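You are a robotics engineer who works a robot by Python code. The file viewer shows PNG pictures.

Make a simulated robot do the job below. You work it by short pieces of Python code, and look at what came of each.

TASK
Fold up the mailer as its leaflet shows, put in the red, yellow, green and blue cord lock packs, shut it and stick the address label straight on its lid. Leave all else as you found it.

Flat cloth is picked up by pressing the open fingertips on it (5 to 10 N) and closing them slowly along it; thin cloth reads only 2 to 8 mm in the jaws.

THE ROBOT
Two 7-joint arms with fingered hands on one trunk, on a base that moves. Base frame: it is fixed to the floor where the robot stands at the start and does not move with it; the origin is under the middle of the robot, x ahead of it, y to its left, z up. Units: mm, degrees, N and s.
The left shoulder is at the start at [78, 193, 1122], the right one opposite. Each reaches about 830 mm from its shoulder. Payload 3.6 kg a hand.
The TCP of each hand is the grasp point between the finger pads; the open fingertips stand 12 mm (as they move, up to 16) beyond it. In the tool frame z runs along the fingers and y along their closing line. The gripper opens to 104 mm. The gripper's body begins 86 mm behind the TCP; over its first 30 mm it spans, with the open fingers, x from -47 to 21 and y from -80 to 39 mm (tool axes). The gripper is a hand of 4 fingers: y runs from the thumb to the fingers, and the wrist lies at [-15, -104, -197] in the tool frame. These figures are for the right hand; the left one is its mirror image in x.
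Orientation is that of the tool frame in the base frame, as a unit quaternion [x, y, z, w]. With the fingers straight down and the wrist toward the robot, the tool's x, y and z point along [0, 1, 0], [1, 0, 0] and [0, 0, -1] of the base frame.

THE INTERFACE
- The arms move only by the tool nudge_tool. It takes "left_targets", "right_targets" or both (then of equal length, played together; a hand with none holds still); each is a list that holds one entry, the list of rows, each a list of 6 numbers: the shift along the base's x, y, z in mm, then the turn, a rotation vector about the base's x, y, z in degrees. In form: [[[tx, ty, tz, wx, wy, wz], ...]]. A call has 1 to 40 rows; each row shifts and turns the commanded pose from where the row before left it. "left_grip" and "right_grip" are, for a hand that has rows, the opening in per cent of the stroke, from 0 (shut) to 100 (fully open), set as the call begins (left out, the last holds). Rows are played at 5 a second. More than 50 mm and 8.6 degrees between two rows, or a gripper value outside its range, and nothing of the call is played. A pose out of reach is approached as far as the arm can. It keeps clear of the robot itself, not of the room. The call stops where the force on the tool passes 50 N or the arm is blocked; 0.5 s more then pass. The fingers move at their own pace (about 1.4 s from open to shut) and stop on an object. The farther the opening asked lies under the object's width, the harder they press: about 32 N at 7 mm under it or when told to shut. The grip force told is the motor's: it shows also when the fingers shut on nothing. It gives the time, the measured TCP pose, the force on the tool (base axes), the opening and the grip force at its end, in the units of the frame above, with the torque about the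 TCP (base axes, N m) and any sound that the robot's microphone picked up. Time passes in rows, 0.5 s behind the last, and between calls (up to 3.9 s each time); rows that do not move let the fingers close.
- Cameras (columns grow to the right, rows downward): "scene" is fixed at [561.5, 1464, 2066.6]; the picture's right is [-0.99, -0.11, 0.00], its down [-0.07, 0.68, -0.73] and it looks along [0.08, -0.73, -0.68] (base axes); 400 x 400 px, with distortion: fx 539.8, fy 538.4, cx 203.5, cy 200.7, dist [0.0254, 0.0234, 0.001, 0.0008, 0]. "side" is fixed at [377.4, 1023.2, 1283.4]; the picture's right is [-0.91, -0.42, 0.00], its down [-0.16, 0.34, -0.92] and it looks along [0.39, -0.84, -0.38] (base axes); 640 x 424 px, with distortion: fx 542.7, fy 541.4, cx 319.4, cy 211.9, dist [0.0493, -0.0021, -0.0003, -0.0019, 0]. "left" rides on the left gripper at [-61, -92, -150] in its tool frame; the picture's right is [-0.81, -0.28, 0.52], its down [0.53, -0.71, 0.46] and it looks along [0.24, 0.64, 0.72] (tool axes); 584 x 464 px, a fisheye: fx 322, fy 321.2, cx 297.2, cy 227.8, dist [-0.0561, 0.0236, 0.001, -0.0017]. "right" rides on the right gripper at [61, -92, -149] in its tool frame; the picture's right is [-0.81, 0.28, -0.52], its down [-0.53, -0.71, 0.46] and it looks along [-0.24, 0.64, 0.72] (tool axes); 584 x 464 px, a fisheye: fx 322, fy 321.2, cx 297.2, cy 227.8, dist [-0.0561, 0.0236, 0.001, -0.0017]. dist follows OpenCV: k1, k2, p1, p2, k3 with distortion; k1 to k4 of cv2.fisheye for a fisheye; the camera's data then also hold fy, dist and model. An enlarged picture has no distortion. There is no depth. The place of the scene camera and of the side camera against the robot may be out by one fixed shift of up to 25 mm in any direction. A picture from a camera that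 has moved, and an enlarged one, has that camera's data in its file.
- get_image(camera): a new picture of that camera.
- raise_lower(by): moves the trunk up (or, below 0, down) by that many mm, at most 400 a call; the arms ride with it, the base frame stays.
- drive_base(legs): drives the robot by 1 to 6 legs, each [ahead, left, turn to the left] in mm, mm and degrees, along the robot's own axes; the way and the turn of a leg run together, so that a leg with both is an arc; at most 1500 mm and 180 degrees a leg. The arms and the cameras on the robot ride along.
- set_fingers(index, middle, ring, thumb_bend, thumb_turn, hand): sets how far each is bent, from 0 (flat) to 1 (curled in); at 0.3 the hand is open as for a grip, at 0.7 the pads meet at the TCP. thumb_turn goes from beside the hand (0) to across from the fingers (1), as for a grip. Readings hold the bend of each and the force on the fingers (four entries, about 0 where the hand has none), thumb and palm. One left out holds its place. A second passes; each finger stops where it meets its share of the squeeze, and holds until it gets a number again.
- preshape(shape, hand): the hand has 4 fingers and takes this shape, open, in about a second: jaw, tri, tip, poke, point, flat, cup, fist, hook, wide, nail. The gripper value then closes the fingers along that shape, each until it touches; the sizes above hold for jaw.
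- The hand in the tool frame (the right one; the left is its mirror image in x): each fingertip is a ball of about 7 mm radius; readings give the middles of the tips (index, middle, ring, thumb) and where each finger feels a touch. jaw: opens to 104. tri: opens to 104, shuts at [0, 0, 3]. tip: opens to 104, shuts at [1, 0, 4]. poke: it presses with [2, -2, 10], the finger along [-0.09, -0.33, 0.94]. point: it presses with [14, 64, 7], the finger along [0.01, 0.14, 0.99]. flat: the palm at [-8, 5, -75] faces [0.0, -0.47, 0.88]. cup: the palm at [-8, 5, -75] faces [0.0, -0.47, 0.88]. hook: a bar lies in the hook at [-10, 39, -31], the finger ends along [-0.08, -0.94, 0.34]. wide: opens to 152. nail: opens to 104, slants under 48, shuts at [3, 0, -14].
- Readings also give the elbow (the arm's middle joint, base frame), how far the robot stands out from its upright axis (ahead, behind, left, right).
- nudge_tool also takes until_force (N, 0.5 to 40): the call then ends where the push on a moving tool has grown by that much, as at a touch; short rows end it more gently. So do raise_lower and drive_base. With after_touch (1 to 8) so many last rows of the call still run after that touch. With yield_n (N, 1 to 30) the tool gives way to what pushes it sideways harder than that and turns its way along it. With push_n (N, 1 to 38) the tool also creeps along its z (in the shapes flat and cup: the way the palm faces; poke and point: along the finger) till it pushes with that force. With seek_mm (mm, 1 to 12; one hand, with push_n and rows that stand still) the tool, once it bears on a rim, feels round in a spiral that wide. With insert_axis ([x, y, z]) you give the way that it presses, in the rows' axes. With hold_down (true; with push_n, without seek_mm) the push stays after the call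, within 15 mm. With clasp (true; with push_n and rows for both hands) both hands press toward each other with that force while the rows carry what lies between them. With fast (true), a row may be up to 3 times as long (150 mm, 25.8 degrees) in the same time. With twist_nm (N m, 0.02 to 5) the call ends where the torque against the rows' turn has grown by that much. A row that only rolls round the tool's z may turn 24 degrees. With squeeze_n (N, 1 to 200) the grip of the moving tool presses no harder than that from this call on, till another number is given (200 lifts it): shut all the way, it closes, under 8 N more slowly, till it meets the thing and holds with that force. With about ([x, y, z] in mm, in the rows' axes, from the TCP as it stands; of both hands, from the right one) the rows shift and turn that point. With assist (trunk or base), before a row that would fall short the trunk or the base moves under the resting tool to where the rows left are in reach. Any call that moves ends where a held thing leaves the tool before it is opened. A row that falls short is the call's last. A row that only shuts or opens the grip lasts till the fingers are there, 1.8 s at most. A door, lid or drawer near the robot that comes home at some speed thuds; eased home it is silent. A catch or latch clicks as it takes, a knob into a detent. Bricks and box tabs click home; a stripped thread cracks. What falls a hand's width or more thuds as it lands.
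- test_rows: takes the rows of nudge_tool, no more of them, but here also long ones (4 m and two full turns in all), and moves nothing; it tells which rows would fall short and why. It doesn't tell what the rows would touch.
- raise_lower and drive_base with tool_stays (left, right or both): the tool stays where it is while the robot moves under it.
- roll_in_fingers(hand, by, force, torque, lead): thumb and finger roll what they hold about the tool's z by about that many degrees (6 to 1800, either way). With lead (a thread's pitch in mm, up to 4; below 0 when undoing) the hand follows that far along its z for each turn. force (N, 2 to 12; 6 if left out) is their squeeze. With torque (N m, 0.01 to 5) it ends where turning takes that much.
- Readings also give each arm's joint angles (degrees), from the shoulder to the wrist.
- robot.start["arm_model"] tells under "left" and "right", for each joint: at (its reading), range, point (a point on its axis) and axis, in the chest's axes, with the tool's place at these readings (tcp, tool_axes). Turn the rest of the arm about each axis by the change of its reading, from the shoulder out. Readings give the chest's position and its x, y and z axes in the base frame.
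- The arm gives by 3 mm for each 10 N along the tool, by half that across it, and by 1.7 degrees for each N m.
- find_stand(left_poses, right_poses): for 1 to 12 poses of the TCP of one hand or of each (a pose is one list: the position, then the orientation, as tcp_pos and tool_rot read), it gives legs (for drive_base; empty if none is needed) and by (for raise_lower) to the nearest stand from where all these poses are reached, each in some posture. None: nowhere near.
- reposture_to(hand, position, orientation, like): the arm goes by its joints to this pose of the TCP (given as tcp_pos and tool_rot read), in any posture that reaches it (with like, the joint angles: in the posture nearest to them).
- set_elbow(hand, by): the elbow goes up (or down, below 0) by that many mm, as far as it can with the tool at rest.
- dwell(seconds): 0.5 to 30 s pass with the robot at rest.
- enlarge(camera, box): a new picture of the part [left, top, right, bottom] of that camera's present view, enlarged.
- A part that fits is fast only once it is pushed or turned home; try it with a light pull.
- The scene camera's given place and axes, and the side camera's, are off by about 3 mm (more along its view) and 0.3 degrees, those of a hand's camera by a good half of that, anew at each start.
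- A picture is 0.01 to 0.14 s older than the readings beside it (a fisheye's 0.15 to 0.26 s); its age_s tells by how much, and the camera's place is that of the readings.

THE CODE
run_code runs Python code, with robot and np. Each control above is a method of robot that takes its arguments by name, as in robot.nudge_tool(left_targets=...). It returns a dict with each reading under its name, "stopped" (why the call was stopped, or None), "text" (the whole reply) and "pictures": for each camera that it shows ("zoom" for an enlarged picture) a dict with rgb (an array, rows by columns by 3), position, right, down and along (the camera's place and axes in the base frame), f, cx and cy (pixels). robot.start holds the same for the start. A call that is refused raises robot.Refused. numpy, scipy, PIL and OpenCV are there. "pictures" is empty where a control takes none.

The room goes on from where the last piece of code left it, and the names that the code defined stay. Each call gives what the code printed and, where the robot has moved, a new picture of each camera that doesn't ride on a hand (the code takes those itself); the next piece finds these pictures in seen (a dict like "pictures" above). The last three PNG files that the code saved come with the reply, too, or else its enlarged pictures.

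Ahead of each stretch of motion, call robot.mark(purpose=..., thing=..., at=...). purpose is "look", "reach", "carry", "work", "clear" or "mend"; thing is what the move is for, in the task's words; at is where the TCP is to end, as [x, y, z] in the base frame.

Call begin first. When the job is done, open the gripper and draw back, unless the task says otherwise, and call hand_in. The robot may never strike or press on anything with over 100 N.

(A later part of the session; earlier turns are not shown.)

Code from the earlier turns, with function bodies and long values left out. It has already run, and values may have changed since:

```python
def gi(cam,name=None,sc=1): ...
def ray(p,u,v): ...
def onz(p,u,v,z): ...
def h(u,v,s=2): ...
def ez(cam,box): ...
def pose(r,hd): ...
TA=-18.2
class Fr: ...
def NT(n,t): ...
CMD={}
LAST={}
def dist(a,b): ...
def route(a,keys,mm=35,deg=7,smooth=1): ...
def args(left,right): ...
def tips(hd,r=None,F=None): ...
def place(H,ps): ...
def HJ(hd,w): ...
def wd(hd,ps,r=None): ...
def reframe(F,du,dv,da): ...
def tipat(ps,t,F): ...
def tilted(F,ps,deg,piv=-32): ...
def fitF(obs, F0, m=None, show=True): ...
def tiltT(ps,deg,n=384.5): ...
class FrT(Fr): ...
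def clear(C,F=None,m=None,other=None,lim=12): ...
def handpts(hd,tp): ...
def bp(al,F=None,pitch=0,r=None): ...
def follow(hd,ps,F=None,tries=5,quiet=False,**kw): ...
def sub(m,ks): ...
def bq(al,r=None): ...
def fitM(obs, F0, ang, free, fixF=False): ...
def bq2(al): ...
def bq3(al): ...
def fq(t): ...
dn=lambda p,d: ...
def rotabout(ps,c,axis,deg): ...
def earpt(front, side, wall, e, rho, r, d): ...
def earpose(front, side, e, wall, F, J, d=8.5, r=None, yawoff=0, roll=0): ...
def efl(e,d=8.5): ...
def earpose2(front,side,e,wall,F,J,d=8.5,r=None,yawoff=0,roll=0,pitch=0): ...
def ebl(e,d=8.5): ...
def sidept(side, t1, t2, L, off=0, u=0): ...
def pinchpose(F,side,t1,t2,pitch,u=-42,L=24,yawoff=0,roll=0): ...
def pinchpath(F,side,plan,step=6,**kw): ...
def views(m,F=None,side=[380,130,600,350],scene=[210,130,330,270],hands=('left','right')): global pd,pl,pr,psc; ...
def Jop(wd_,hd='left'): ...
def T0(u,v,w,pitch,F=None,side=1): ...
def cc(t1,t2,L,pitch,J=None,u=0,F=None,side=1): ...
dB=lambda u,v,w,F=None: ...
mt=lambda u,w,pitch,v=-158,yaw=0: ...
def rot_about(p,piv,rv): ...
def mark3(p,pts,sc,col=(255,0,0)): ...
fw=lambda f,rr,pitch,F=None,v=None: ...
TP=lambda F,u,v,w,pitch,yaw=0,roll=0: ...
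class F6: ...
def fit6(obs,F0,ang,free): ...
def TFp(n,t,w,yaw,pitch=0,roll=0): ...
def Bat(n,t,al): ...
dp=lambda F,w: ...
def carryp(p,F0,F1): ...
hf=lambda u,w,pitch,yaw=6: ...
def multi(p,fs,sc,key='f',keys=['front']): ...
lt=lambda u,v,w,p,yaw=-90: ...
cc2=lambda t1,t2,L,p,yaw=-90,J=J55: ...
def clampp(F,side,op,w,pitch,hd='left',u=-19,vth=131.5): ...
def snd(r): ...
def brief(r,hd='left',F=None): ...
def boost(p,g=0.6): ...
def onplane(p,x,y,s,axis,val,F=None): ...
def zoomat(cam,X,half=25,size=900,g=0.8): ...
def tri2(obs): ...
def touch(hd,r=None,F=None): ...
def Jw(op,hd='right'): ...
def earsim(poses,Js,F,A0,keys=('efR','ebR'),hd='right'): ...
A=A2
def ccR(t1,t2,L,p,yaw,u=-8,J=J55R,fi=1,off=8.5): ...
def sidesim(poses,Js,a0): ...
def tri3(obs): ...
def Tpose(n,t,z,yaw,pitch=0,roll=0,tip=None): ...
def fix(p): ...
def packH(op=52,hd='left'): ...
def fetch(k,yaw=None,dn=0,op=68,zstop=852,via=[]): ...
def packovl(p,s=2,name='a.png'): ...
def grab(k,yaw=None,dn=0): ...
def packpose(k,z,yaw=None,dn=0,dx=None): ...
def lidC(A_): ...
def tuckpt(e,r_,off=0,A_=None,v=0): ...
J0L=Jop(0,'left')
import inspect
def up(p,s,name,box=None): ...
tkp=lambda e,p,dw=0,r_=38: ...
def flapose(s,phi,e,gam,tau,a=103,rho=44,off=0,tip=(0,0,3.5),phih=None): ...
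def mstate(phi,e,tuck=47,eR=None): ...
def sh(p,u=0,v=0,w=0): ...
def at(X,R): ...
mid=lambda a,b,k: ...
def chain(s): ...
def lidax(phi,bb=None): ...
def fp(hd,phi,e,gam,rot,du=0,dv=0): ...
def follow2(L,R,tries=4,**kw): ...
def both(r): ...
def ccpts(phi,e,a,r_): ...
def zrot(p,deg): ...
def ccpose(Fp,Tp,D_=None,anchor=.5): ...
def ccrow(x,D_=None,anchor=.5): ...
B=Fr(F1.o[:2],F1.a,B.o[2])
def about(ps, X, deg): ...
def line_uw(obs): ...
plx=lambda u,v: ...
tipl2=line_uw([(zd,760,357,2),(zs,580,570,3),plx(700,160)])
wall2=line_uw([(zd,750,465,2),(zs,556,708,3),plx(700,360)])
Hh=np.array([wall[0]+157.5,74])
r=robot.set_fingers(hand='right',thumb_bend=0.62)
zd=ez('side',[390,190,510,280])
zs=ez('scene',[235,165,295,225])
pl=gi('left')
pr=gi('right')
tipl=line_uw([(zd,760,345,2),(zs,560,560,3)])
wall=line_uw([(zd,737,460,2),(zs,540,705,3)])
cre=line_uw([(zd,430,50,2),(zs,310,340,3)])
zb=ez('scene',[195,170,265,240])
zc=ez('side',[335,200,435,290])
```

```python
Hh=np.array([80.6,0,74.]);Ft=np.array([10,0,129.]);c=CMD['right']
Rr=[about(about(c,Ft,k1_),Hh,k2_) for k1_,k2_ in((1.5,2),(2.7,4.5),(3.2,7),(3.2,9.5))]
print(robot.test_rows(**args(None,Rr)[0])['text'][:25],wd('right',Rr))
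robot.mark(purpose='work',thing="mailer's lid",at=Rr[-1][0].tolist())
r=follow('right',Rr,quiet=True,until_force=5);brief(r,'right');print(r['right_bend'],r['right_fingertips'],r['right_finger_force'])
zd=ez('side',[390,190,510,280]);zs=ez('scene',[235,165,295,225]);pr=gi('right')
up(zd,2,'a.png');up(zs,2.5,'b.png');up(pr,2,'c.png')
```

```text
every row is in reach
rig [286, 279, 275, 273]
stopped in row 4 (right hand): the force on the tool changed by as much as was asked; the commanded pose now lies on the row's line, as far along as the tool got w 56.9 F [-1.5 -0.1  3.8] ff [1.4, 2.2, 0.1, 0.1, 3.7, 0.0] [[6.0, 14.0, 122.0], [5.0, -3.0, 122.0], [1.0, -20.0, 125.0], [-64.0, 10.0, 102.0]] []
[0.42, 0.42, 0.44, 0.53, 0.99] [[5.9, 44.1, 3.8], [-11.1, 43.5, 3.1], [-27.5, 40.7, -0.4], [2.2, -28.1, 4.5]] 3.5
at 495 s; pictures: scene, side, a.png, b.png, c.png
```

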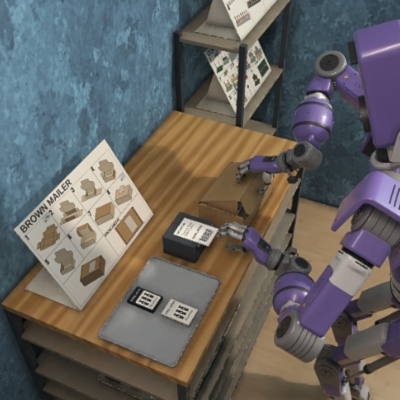

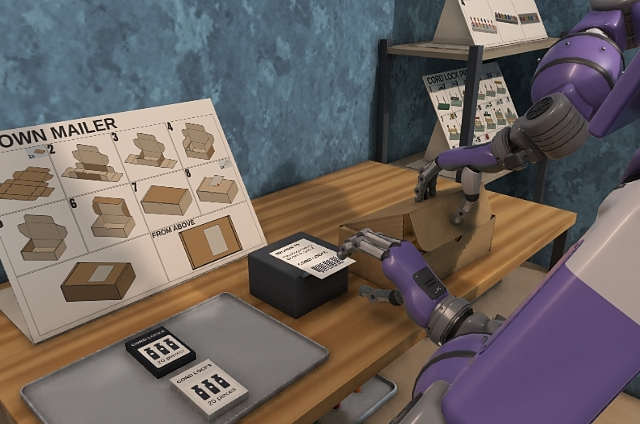

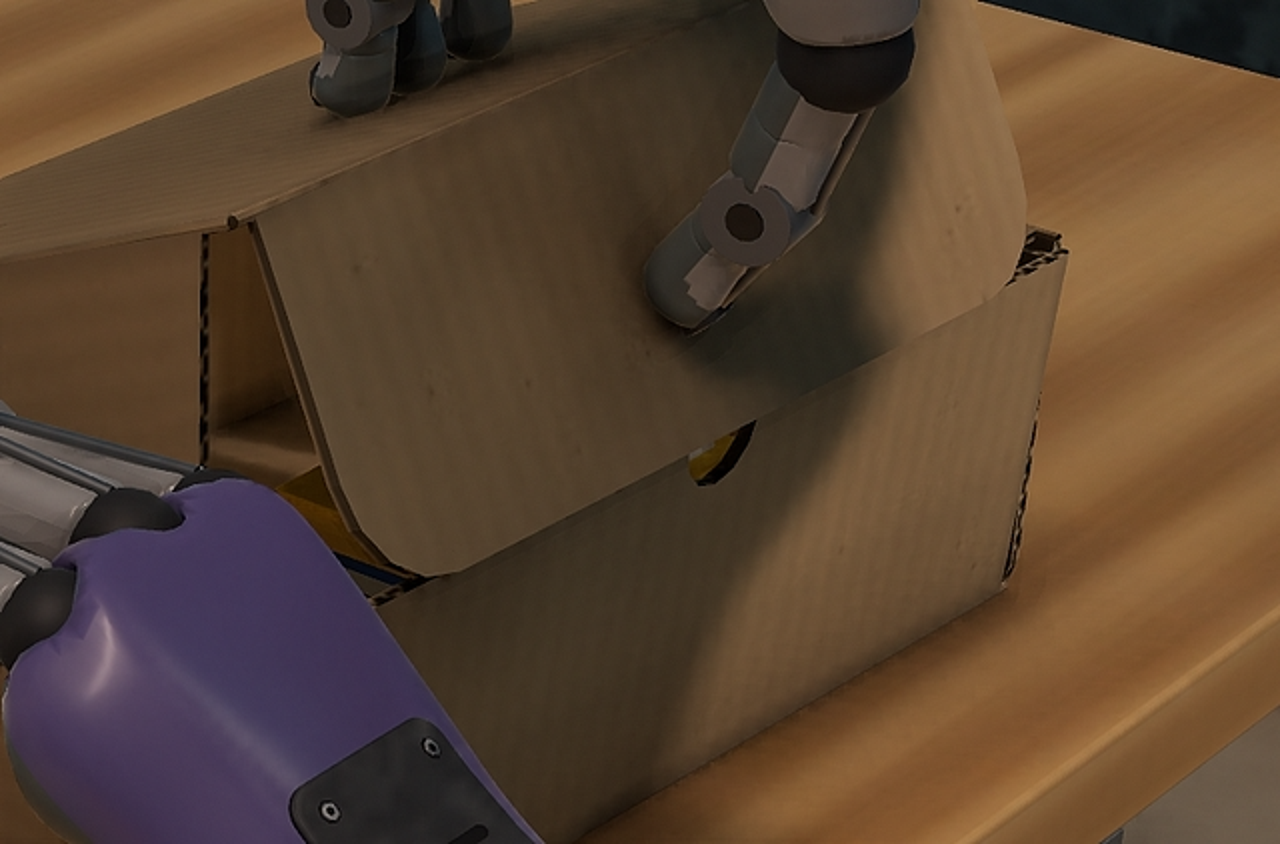

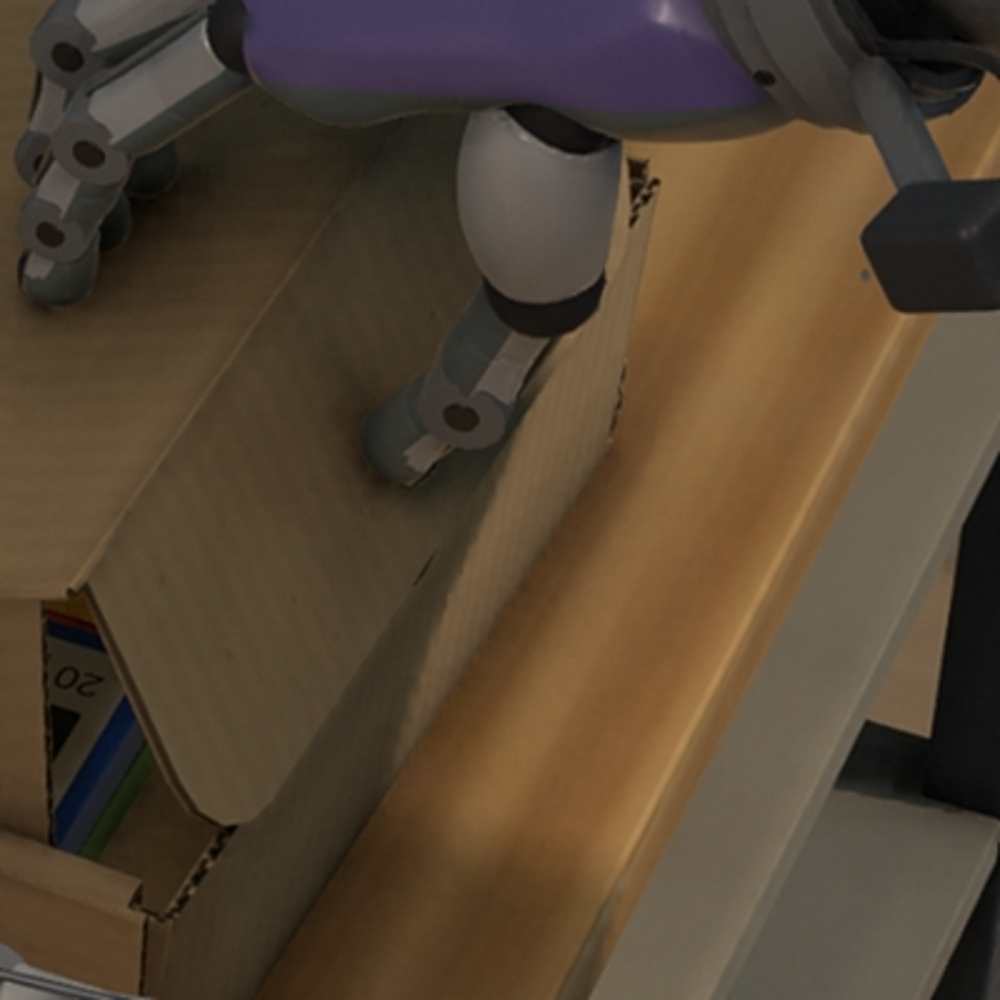

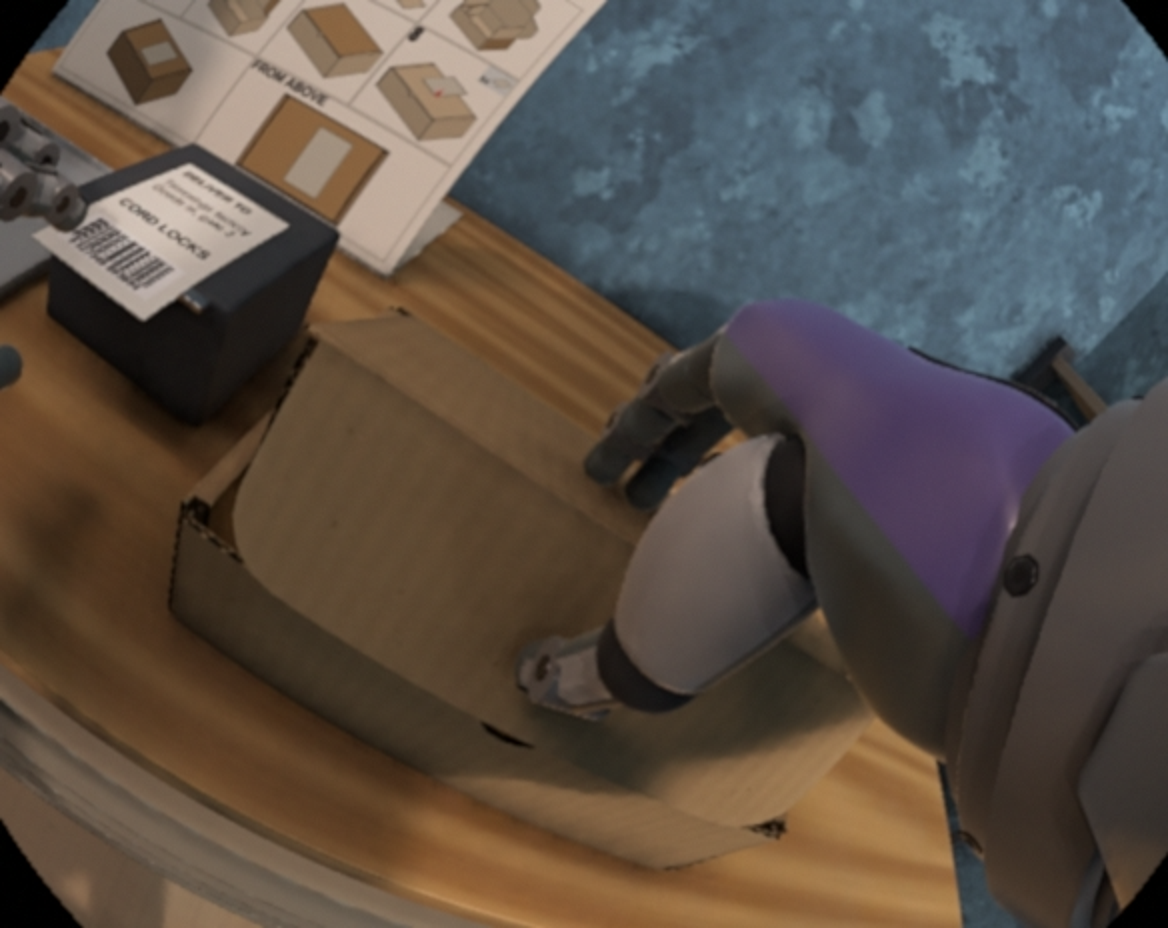

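```python
zb=ez('scene',[190,150,290,250]);zc=ez('side',[330,170,510,300]);pl=gi('left');up(zb,3,'a.png');up(zc,2,'b.png');up(pl,2,'c.png')
```

```text
at 495 s; pictures: a.png, b.png, c.png
```

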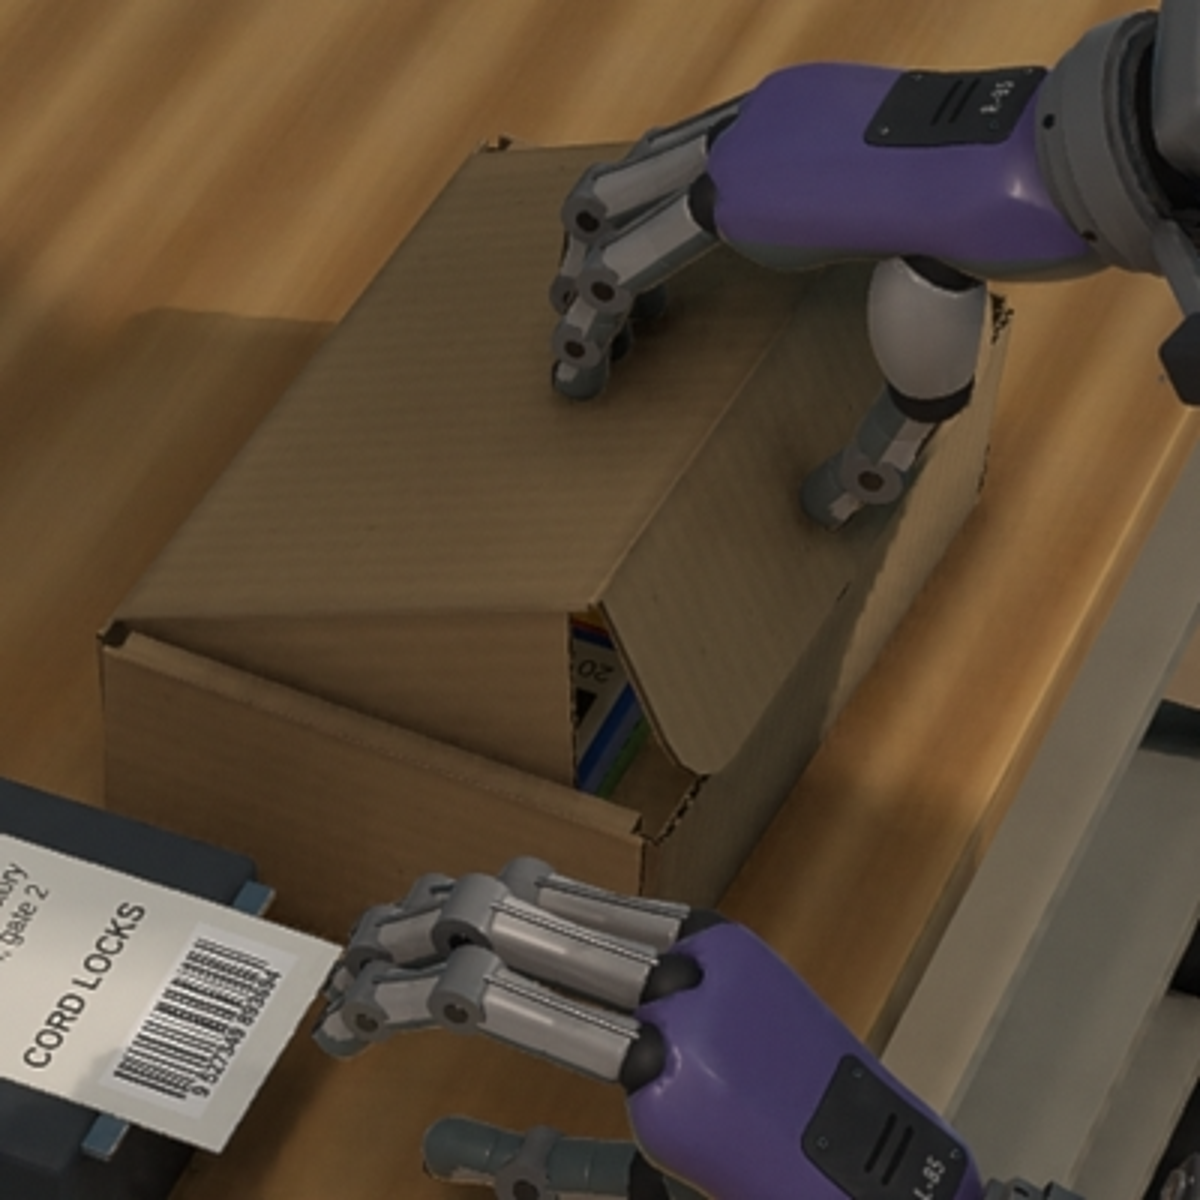

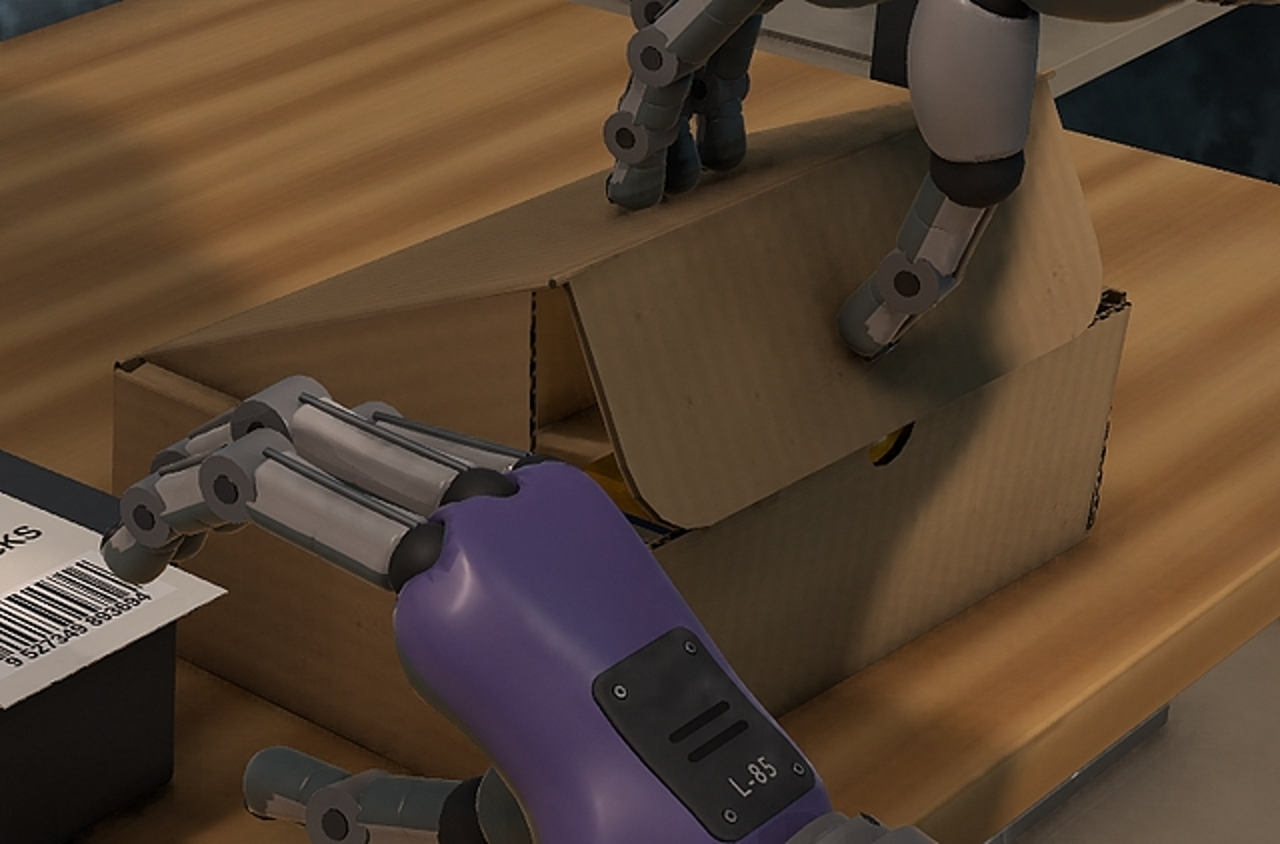

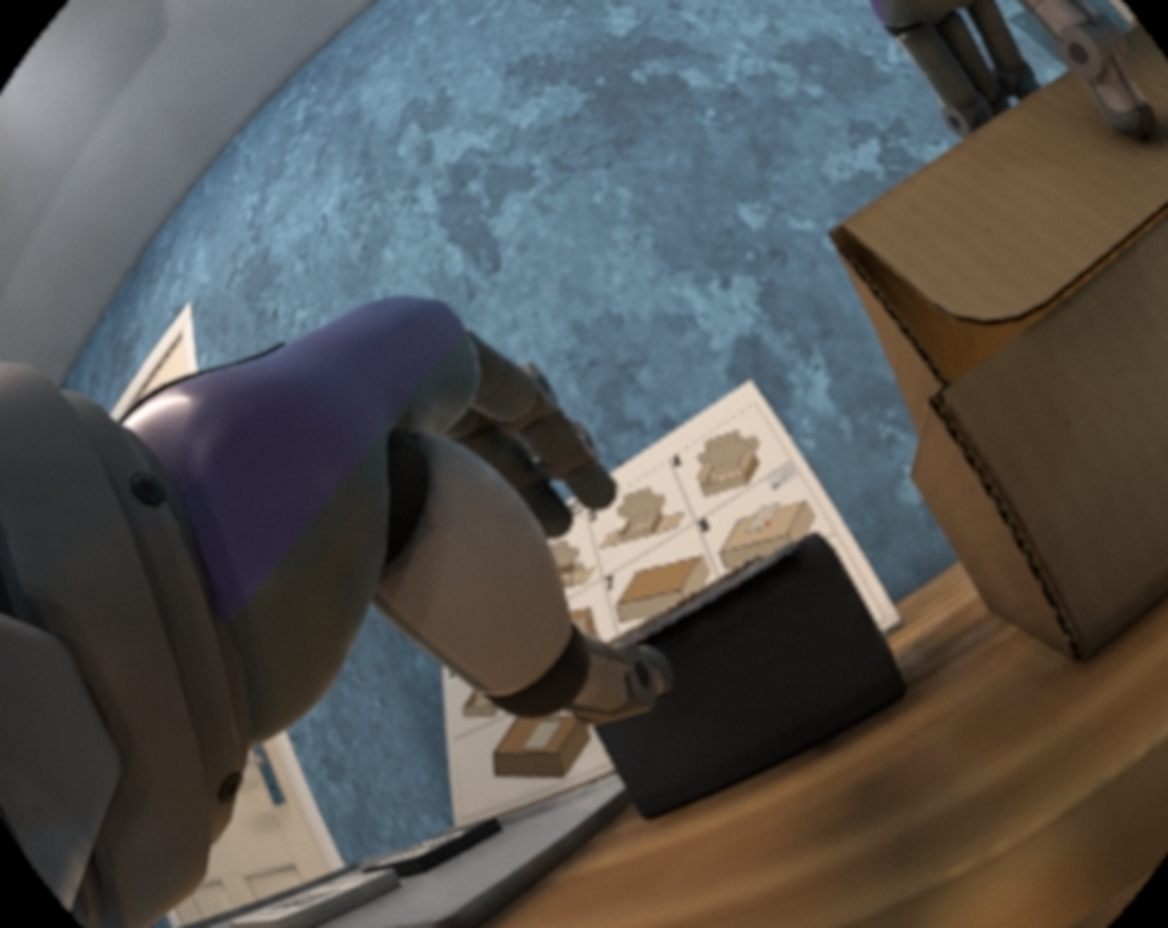

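```python
pts={'Ltop':((zb,592,606,3),(zc,553,284,2),(pl,832,233,2)),'BL':((zb,99,636,3),(zc,116,366,2),(pl,912,472,2)),'FL':((zb,655,843,3),(pl,932,402,2)),'FR':((zb,1010,314,3),(zc,1130,306,2)),'FRb':((zb,980,490,3),(zc,1088,530,2))}
for nm,o_ in pts.items():print(nm,tri2(o_).round(1))
print('BR',B.inv(onz(zb,*h(484,143,3),B.o[2]+75)) if True else 0)
obs=[(zb,592,606,3,'lid',(302,111)),(zc,553,284,2,'lid',(302,111)),(pl,832,233,2,'lid',(302,111)),(zc,1053,73,2,'lid',(302,-111)),
(zb,99,636,3,'back',(153,120)),(zc,116,366,2,'back',(153,120)),(pl,912,472,2,'back',(153,120)),(zb,484,143,3,'back',(153,-120)),
(zb,655,843,3,'front',(-153,120)),(pl,932,402,2,'front',(-153,120)),(zb,1010,314,3,'front',(-153,-120)),(zc,1130,306,2,'front',(-153,-120)),(pl,1082,660,2,'base',(-78,122)),(zc,1088,530,2,'base',(-78,-122)),
(zb,700,773,3,'tuck',(368,98)),(zc,680,528,2,'tuck',(368,98)),(pl,990,320,2,'tuck',(368,98))]
F1,A1=fitM(obs,B,dict(A,lid=62,dL=90,dR=90,tuck=97),['b','f','lid','tuck']);print('phi',180-A1['b']-A1['lid'])
print(tips('right',r,F1).round(1))
```

```text
Ltop [-35.7 109.8 137.5]
BL [100.1 115.   76. ]
FL [-61.4 121.9  74.5]
FR [ -70.3 -117.7   73.3]
FRb [ -64.6 -124.4   -0.8]
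BR [  92.4 -121.5   75. ]
frame n,t [513.4 318.6] ang -3.4 {'f': 85.4, 'b': 88.3, 'dL': 90.0, 'ebL': 90.0, 'efL': 90.0, 'ebR': 90.0, 'sL': 90.0, 'iL': 180.0, 'sR': 90.0, 'efR': 90.0, 'iR': 180.0, 'lid': 66.0, 'tuck': 86.8, 'dR': 90.0} res [1.6 1.2 1.5 1.2 1.5 0.7 1.9 2.  0.3 2.2 2.1 1.4 1.5 1.6 2.9 1.  1.5]
phi 25.67377775785141
[[-12.2  15.7 121.9]
 [-12.3  -1.3 122.4]
 [-15.3 -17.8 125. ]
 [-81.4   9.3 101.8]]
at 495 s; pictures: none, as the robot has not moved
```

```python
B=Fr(F1.o[:2],F1.a,B.o[2]);A.update(b=88.3,f=85.5)
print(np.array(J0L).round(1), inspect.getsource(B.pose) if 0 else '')
m=mstate(26,90,87);CR=place(handpts('right',r['right_fingertips']),CMD['right'])
HL=handpts('left',J0L)
for yaw in(-55,-70):
  for roll in(-10,0,10):
    bs=B.pose([96,32,58],yaw,0,roll,tip=J0L[0]);C=place(HL,bs)
    print(yaw,roll,clear(C,B,m,CR,lim=15),wd('left',[bs]),B.inv(bs[0]+bs[1].apply(np.array(J0L))).round(0).tolist(),(B.R.inv()*bs[1]).apply([0,0,1]).round(2))
```

```text
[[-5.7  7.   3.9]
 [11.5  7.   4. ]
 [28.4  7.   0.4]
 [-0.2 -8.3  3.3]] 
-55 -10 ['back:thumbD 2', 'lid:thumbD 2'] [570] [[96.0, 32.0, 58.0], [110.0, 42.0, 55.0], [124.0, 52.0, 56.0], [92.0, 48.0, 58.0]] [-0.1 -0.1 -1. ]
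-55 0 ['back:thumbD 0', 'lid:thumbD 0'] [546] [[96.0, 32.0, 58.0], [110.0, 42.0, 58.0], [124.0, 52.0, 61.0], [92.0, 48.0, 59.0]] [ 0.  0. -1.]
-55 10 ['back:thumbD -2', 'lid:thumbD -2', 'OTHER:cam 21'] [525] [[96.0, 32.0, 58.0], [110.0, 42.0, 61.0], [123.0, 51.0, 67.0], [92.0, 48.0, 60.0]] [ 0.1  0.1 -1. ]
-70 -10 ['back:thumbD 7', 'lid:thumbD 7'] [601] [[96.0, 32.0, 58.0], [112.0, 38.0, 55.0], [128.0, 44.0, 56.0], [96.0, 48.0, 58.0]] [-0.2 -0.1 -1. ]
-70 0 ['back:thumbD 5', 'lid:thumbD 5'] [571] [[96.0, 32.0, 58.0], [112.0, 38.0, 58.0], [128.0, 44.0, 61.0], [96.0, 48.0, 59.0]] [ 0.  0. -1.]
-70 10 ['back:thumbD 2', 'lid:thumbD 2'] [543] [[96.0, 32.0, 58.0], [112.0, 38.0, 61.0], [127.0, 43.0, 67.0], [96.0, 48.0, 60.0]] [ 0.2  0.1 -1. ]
at 495 s; pictures: none, as the robot has not moved
```

```python
bs=B.pose([100,30,56],-65,0,0,tip=J0L[0]);c=CMD['left']
keys=[at([-52,205,125],mid(c,bs,.1)),at([10,165,165],mid(c,bs,.45)),at([85,85,140],mid(c,bs,.88)),sh(bs,3,5,45),bs]
Ll=route(c,keys,mm=32,deg=7.5)
ok=True
for i,a in enumerate(Ll):
    C=place(handpts('left',Jop(max(0,46-15*i),'left')),a);cc=clear(C,B,m,CR,lim=15);print(i,B.inv(a[0]).round(0),cc,wd('left',[a]))
t=robot.test_rows(**args(Ll,None)[0])['text'];print(t[:200])
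```

```text
0 [-60. 214. 105.] [] [341]
1 [-51. 205. 122.] [] [321]
2 [-40. 197. 133.] [] [308]
3 [-27. 189. 141.] [] [301]
4 [-15. 181. 149.] [] [300]
5 [ -2. 173. 157.] [] [305]
6 [ 10. 164. 162.] [] [318]
7 [ 23. 152. 161.] [] [338]
8 [ 35. 138. 157.] [] [363]
9 [ 47. 125. 152.] [] [392]
10 [ 60. 112. 148.] [] [423]
11 [ 72.  98. 144.] [] [457]
12 [ 84.  83. 137.] [] [492]
13 [ 95.  64. 122.] [] [526]
14 [102.  48. 104.] [] [553]
15 [104.  41.  82.] ['back:thumbD 12', 'lid:thumbD 12'] [564]
16 [102.  39.  60.] ['back:thumbD 7', 'lid:thumbD 7'] [567]
every row is in reach
left fingertips at the last pose, as now bent (base frame): [[691.0, 109.0, 879.0], [708.0, 110.0, 879.0], [723.0, 111.0, 882.0], [693.0, 172.0, 881.0]]
at 495 s; pictures: scene, side
```

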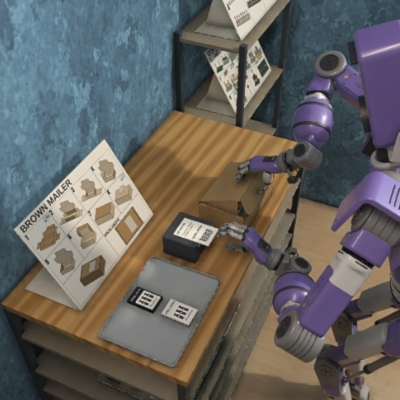

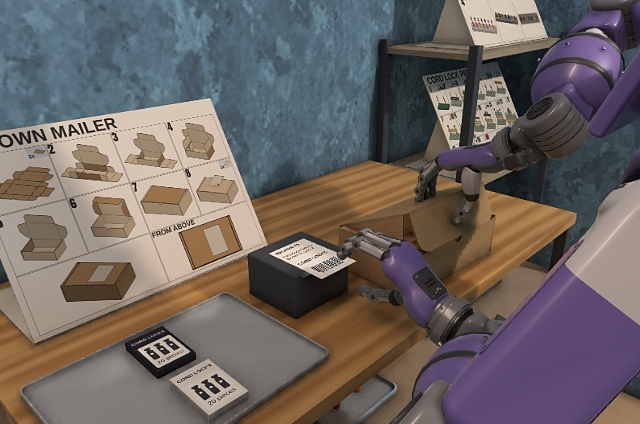

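```python
robot.mark(purpose='mend',thing="mailer (steady it from behind)",at=bs[0].tolist())
r=follow('left',Ll+[sh(bs,-3.5,0,0)],quiet=True,left_grip=0,squeeze_n=200);both(r)
views(mstate(26,90,87),B,scene=[190,120,310,240],side=[310,130,510,310])
```

```text
None w 0.2 F [ 1.5 -0.4  1.3] ff [0.5, 0.1, 0.1, 0.1, 0.8, 0.1] [[92.0, 31.0, 55.0], [107.0, 37.0, 57.0], [122.0, 45.0, 59.0], [97.0, 36.0, 59.0]] []
   T [0. 0. 0.] err [2.6 2.1 0.8] [[86.6, 23.5, 69.8], None, None, [85.5, 44.2, 72.3]]
None w 53.9 F [-1.5  0.2  2.5] ff [1.2, 1.7, 0.1, 0.0, 3.0, 0.0] [[-11.0, 16.0, 123.0], [-12.0, -1.0, 124.0], [-14.0, -18.0, 127.0], [-77.0, 9.0, 105.0]] []
   T [-0.1 -0.1 -0. ] err [-1.7 -0.1 -1.1] [[-13.2, 16.1, 118.2], [-10.3, 1.5, 115.9], None, [-71.4, 8.9, 101.3]]
at 499 s; pictures: scene, side, a.png, b.png, c.png
```

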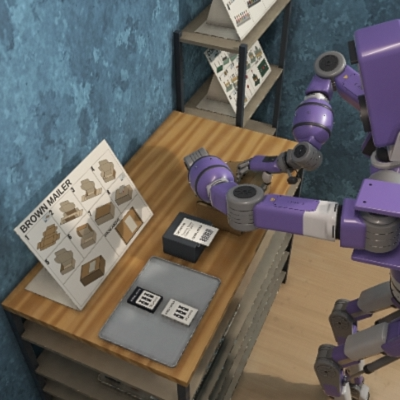

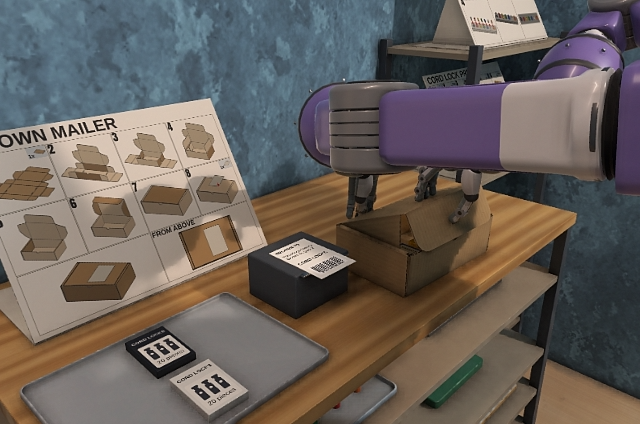

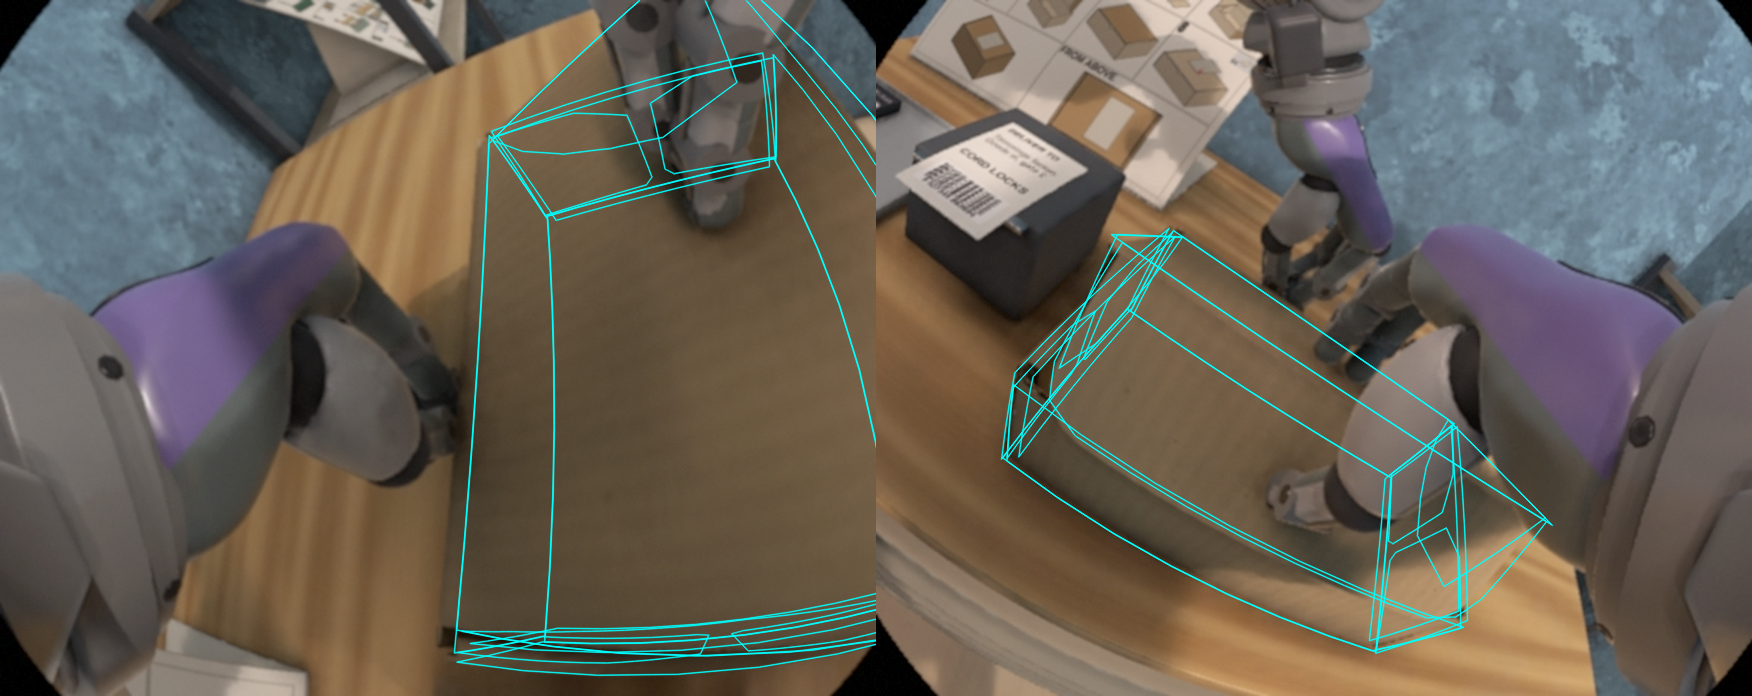

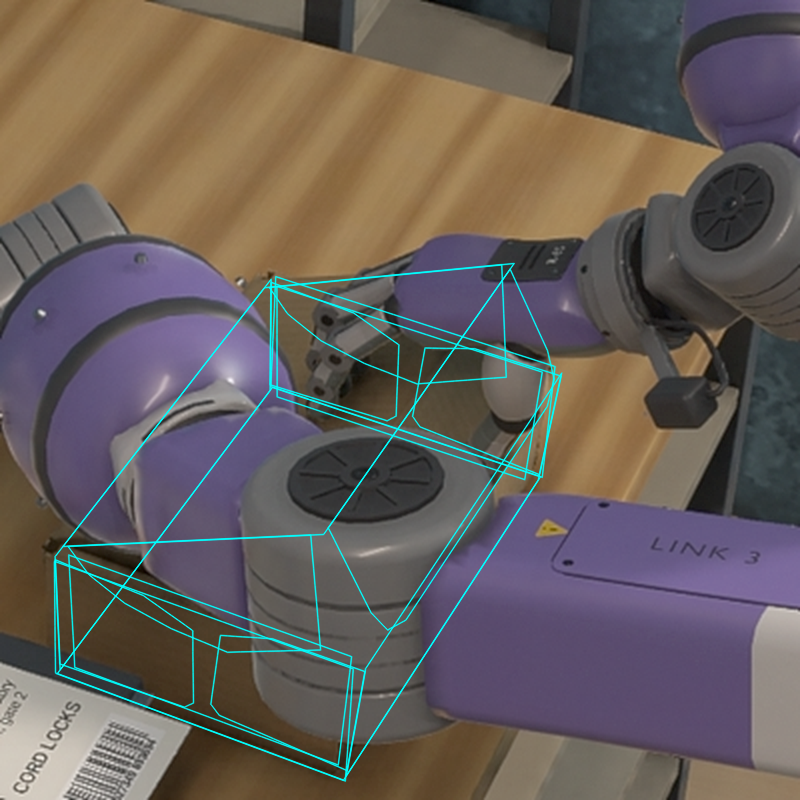

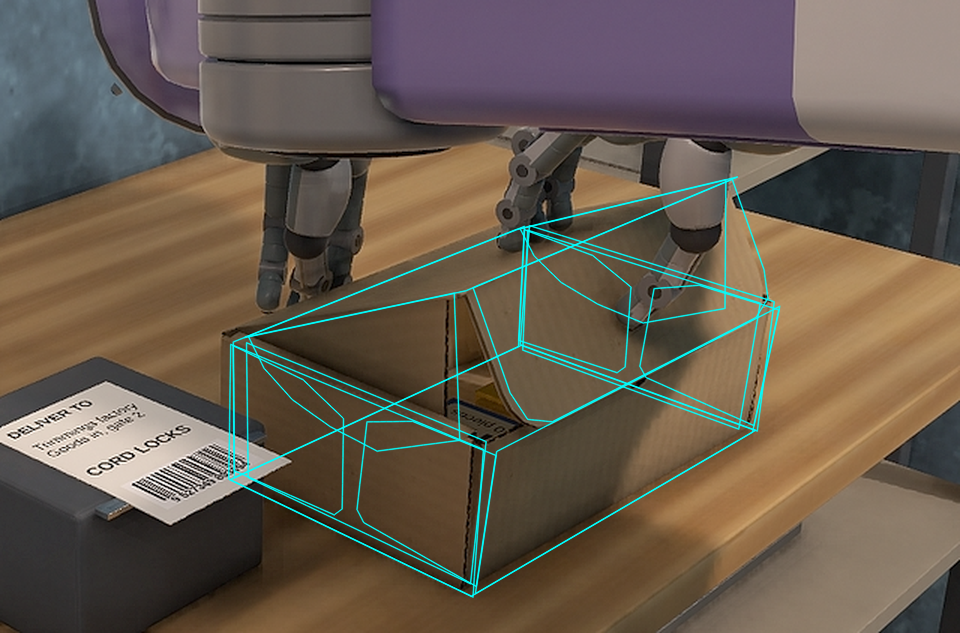

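```python
B=Fr(NT(518.3,318.3)[:2],TA-4.0,B.o[2])
def cc2(phi,e,r_=43,gapF=0,r0=None):
    r0=r0 or r;T=tips('right',r0,B);p,R=pose(r0,'right')
    H=np.array([79.2,74]);L=np.radians(180-phi);l=np.array([np.cos(L),np.sin(L)]);o=np.array([np.sin(L),-np.cos(L)])
    t=L+np.radians(e);d=np.array([np.cos(t),np.sin(t)]);ot=np.array([np.sin(t),-np.cos(t)])
    Tp=H+149*l+r_*d+6.5*ot;T0=T[3,[0,2]];F0=T[:2,[0,2]].mean(0);D=np.linalg.norm(F0-T0)
    q=H+(OFFF+gapF)*o-Tp;b_=q@l;a=-b_-np.sqrt(b_*b_-q@q+D*D);Fp=H+a*l+(OFFF+gapF)*o
    rot=np.degrees(np.arctan2(*(Fp-Tp)[::-1])-np.arctan2(*(F0-T0)[::-1]))
    ps=about((p,R),T[3],rot);return sh(ps,Tp[0]-T0[0],0,Tp[1]-T0[1]),a,rot,H+149*l+69*d,Tp
T=tips('right',r,B);L_=np.radians(154);OFFF=(T[:2,[0,2]].mean(0)-[79.2,74])@np.array([np.sin(L_),-np.cos(L_)]);print(T.round(1),OFFF)
OFFF=min(OFFF,5)
SS=[(26,86),(29,90),(31.5,97),(32,104),(31,106)]
for x in SS:o_=cc2(*x);print(x,np.round(o_[1:3],1),o_[3].round(0),o_[4].round(0),dist(o_[0],pose(r,'right')))
Rr=[cc2(*x)[0] for x in SS[1:]]
robot.mark(purpose='work',thing="mailer's tuck flap",at=Rr[-1][0].tolist())
r=follow('right',Rr,quiet=True);both(r)
views(mstate(31,90,106),B,scene=[190,120,310,240],side=[310,130,510,310])
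```

```text
[[-15.7  15.5 123.4]
 [-16.8  -1.  123.7]
 [-18.6 -18.  126.5]
 [-81.7   8.4 105.2]] 2.7030842431602253
(26, 86) [107.7  -0.1] [-89.  80.] [-82. 105.] (np.float64(0.1724977626610621), np.float64(0.09990175813836934))
(29, 90) [105.2  -2.5] [-85.  86.] [-78. 112.] (np.float64(7.174419321823199), np.float64(2.4673830018508665))
(31.5, 97) [100.3  -4.4] [-76.  89.] [-72. 115.] (np.float64(13.719157084330773), np.float64(4.427934637325324))
(32, 104) [94.9 -5.1] [-68.  87.] [-67. 114.] (np.float64(17.260866668872556), np.float64(5.130274613959564))
(31, 106) [93.2 -4.3] [-66.  84.] [-66. 111.] (np.float64(16.92228528673515), np.float64(4.3238400439197875))
None w 0.2 F [ 3.1 -1.   0. ] ff [2.4, 0.1, 0.0, 0.1, 0.0, 0.1] [[88.0, 34.0, 55.0], [106.0, 41.0, 56.0], [119.0, 47.0, 59.0], [96.0, 37.0, 60.0]] []
   T [-0.   0.   0.1] err [0.5 1.  0.2] [[84.1, 27.0, 72.0], None, None, None]
None w 52.6 F [-4.5 -0.2  1.9] ff [0.4, 0.2, 0.0, 0.0, 5.3, 0.0] [[-2.0, 16.0, 125.0], [-3.0, -0.0, 126.0], [-3.0, -17.0, 129.0], [-69.0, 9.0, 112.0]] []
   T [ 0.   0.1 -0. ] err [ 1.2 -0.8 -1.7] [[-4.2, 16.0, 119.4], None, None, [-62.7, 9.8, 110.1]]
at 500 s; pictures: scene, side, a.png, b.png, c.png
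```

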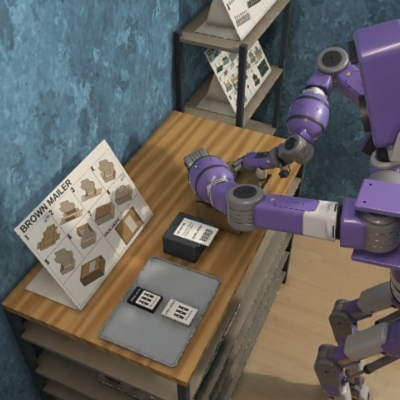

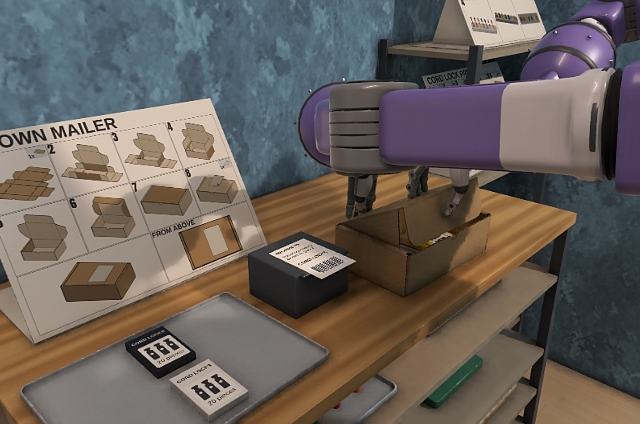

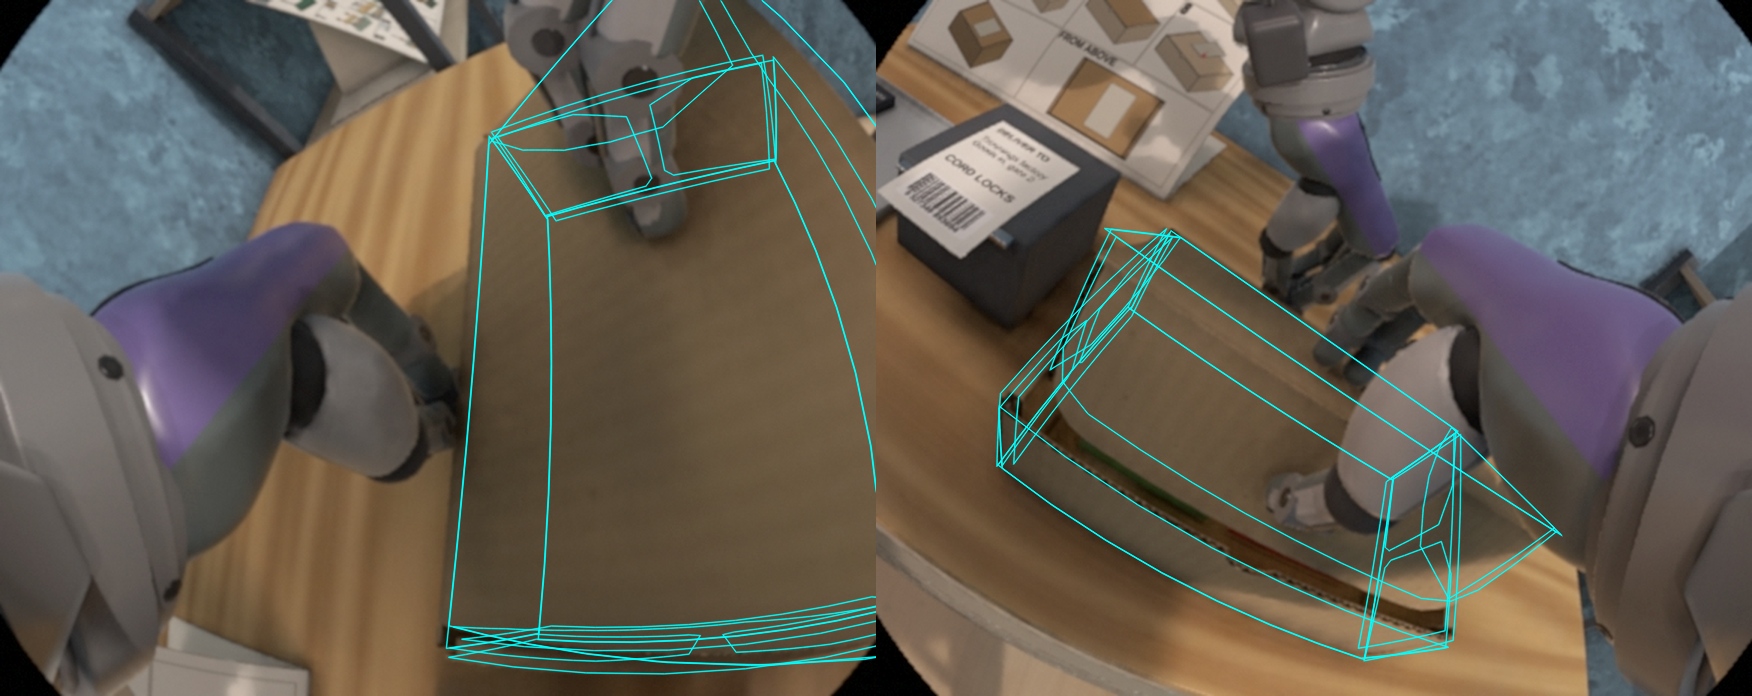

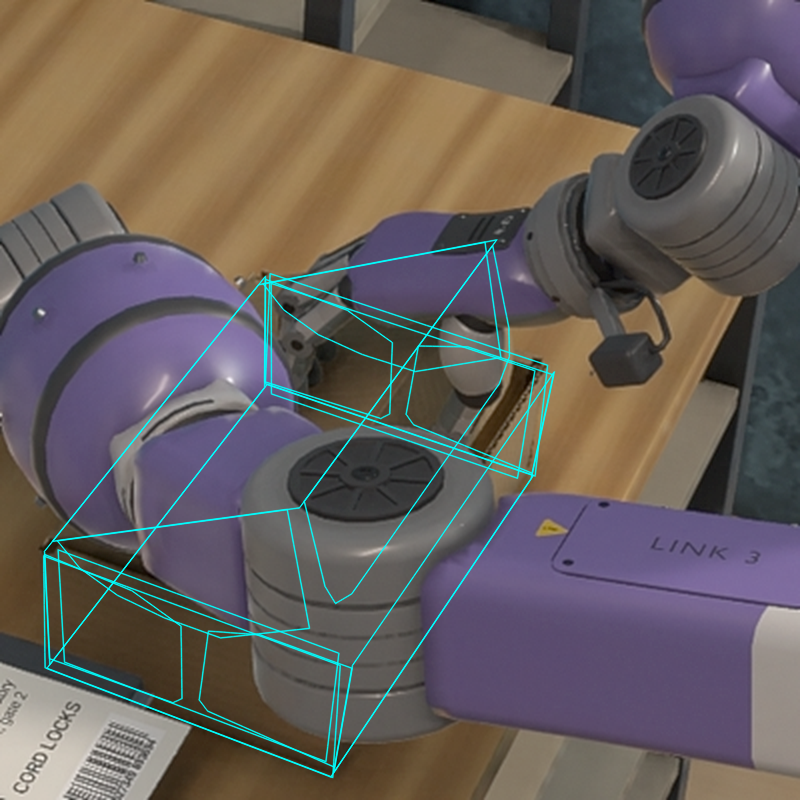

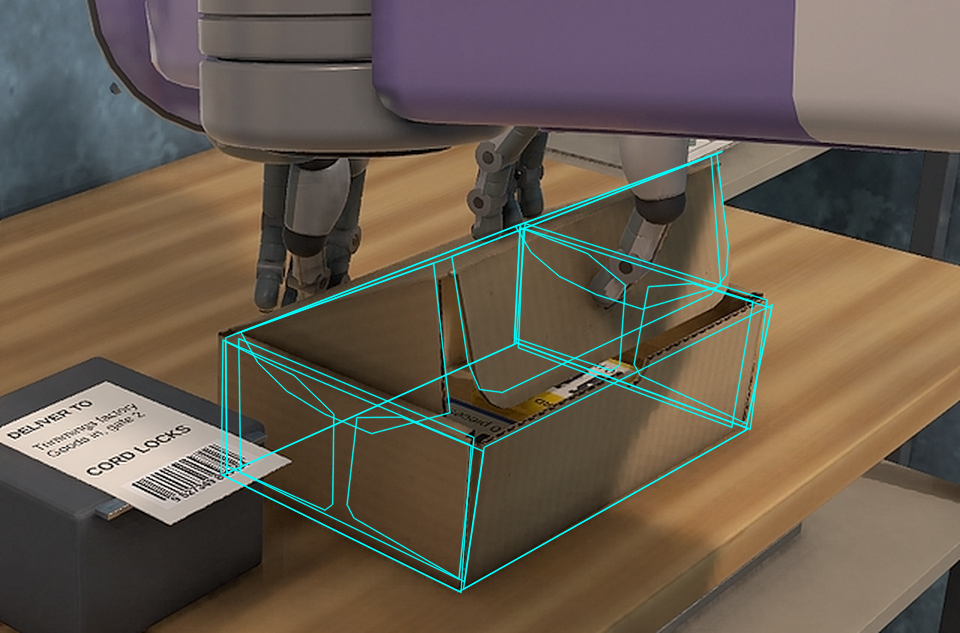

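```python
Hh=np.array([80.,0,74.]);c=CMD['right']
Rr=[about(c,Hh,k) for k in(2.5,5,7.5)]
print(robot.test_rows(**args(None,Rr)[0])['text'][:25],wd('right',Rr))
robot.mark(purpose='work',thing="mailer's lid",at=Rr[-1][0].tolist())
r=follow('right',Rr,quiet=True);both(r)
zd=ez('side',[380,180,510,290]);pr=gi('right');up(zd,2,'a.png');up(pr,2,'b.png')
```

```text
every row is in reach
rig [290, 286, 284]
None w 0.2 F [ 5.  -0.1  0. ] ff [2.3, 0.0, 0.1, 0.0, 0.1, 0.0] [[88.0, 34.0, 55.0], [106.0, 40.0, 56.0], [118.0, 47.0, 59.0], [97.0, 37.0, 60.0]] []
   T [0.  0.  0.1] err [0.5 1.2 0.3] [[83.9, 26.9, 71.1], None, None, None]
None w 52.5 F [-4.5 -0.6  3.1] ff [0.9, 0.7, 0.0, 0.0, 4.7, 0.0] [[-6.0, 15.0, 112.0], [-5.0, -1.0, 114.0], [-7.0, -18.0, 117.0], [-70.0, 8.0, 91.0]] []
   T [-0.  0. -0.] err [-0.5 -0.3  0. ] [[-8.5, 14.6, 106.5], [-5.8, 0.8, 106.0], None, [-63.7, 9.9, 90.2]]
at 501 s; pictures: scene, side, a.png, b.png
```

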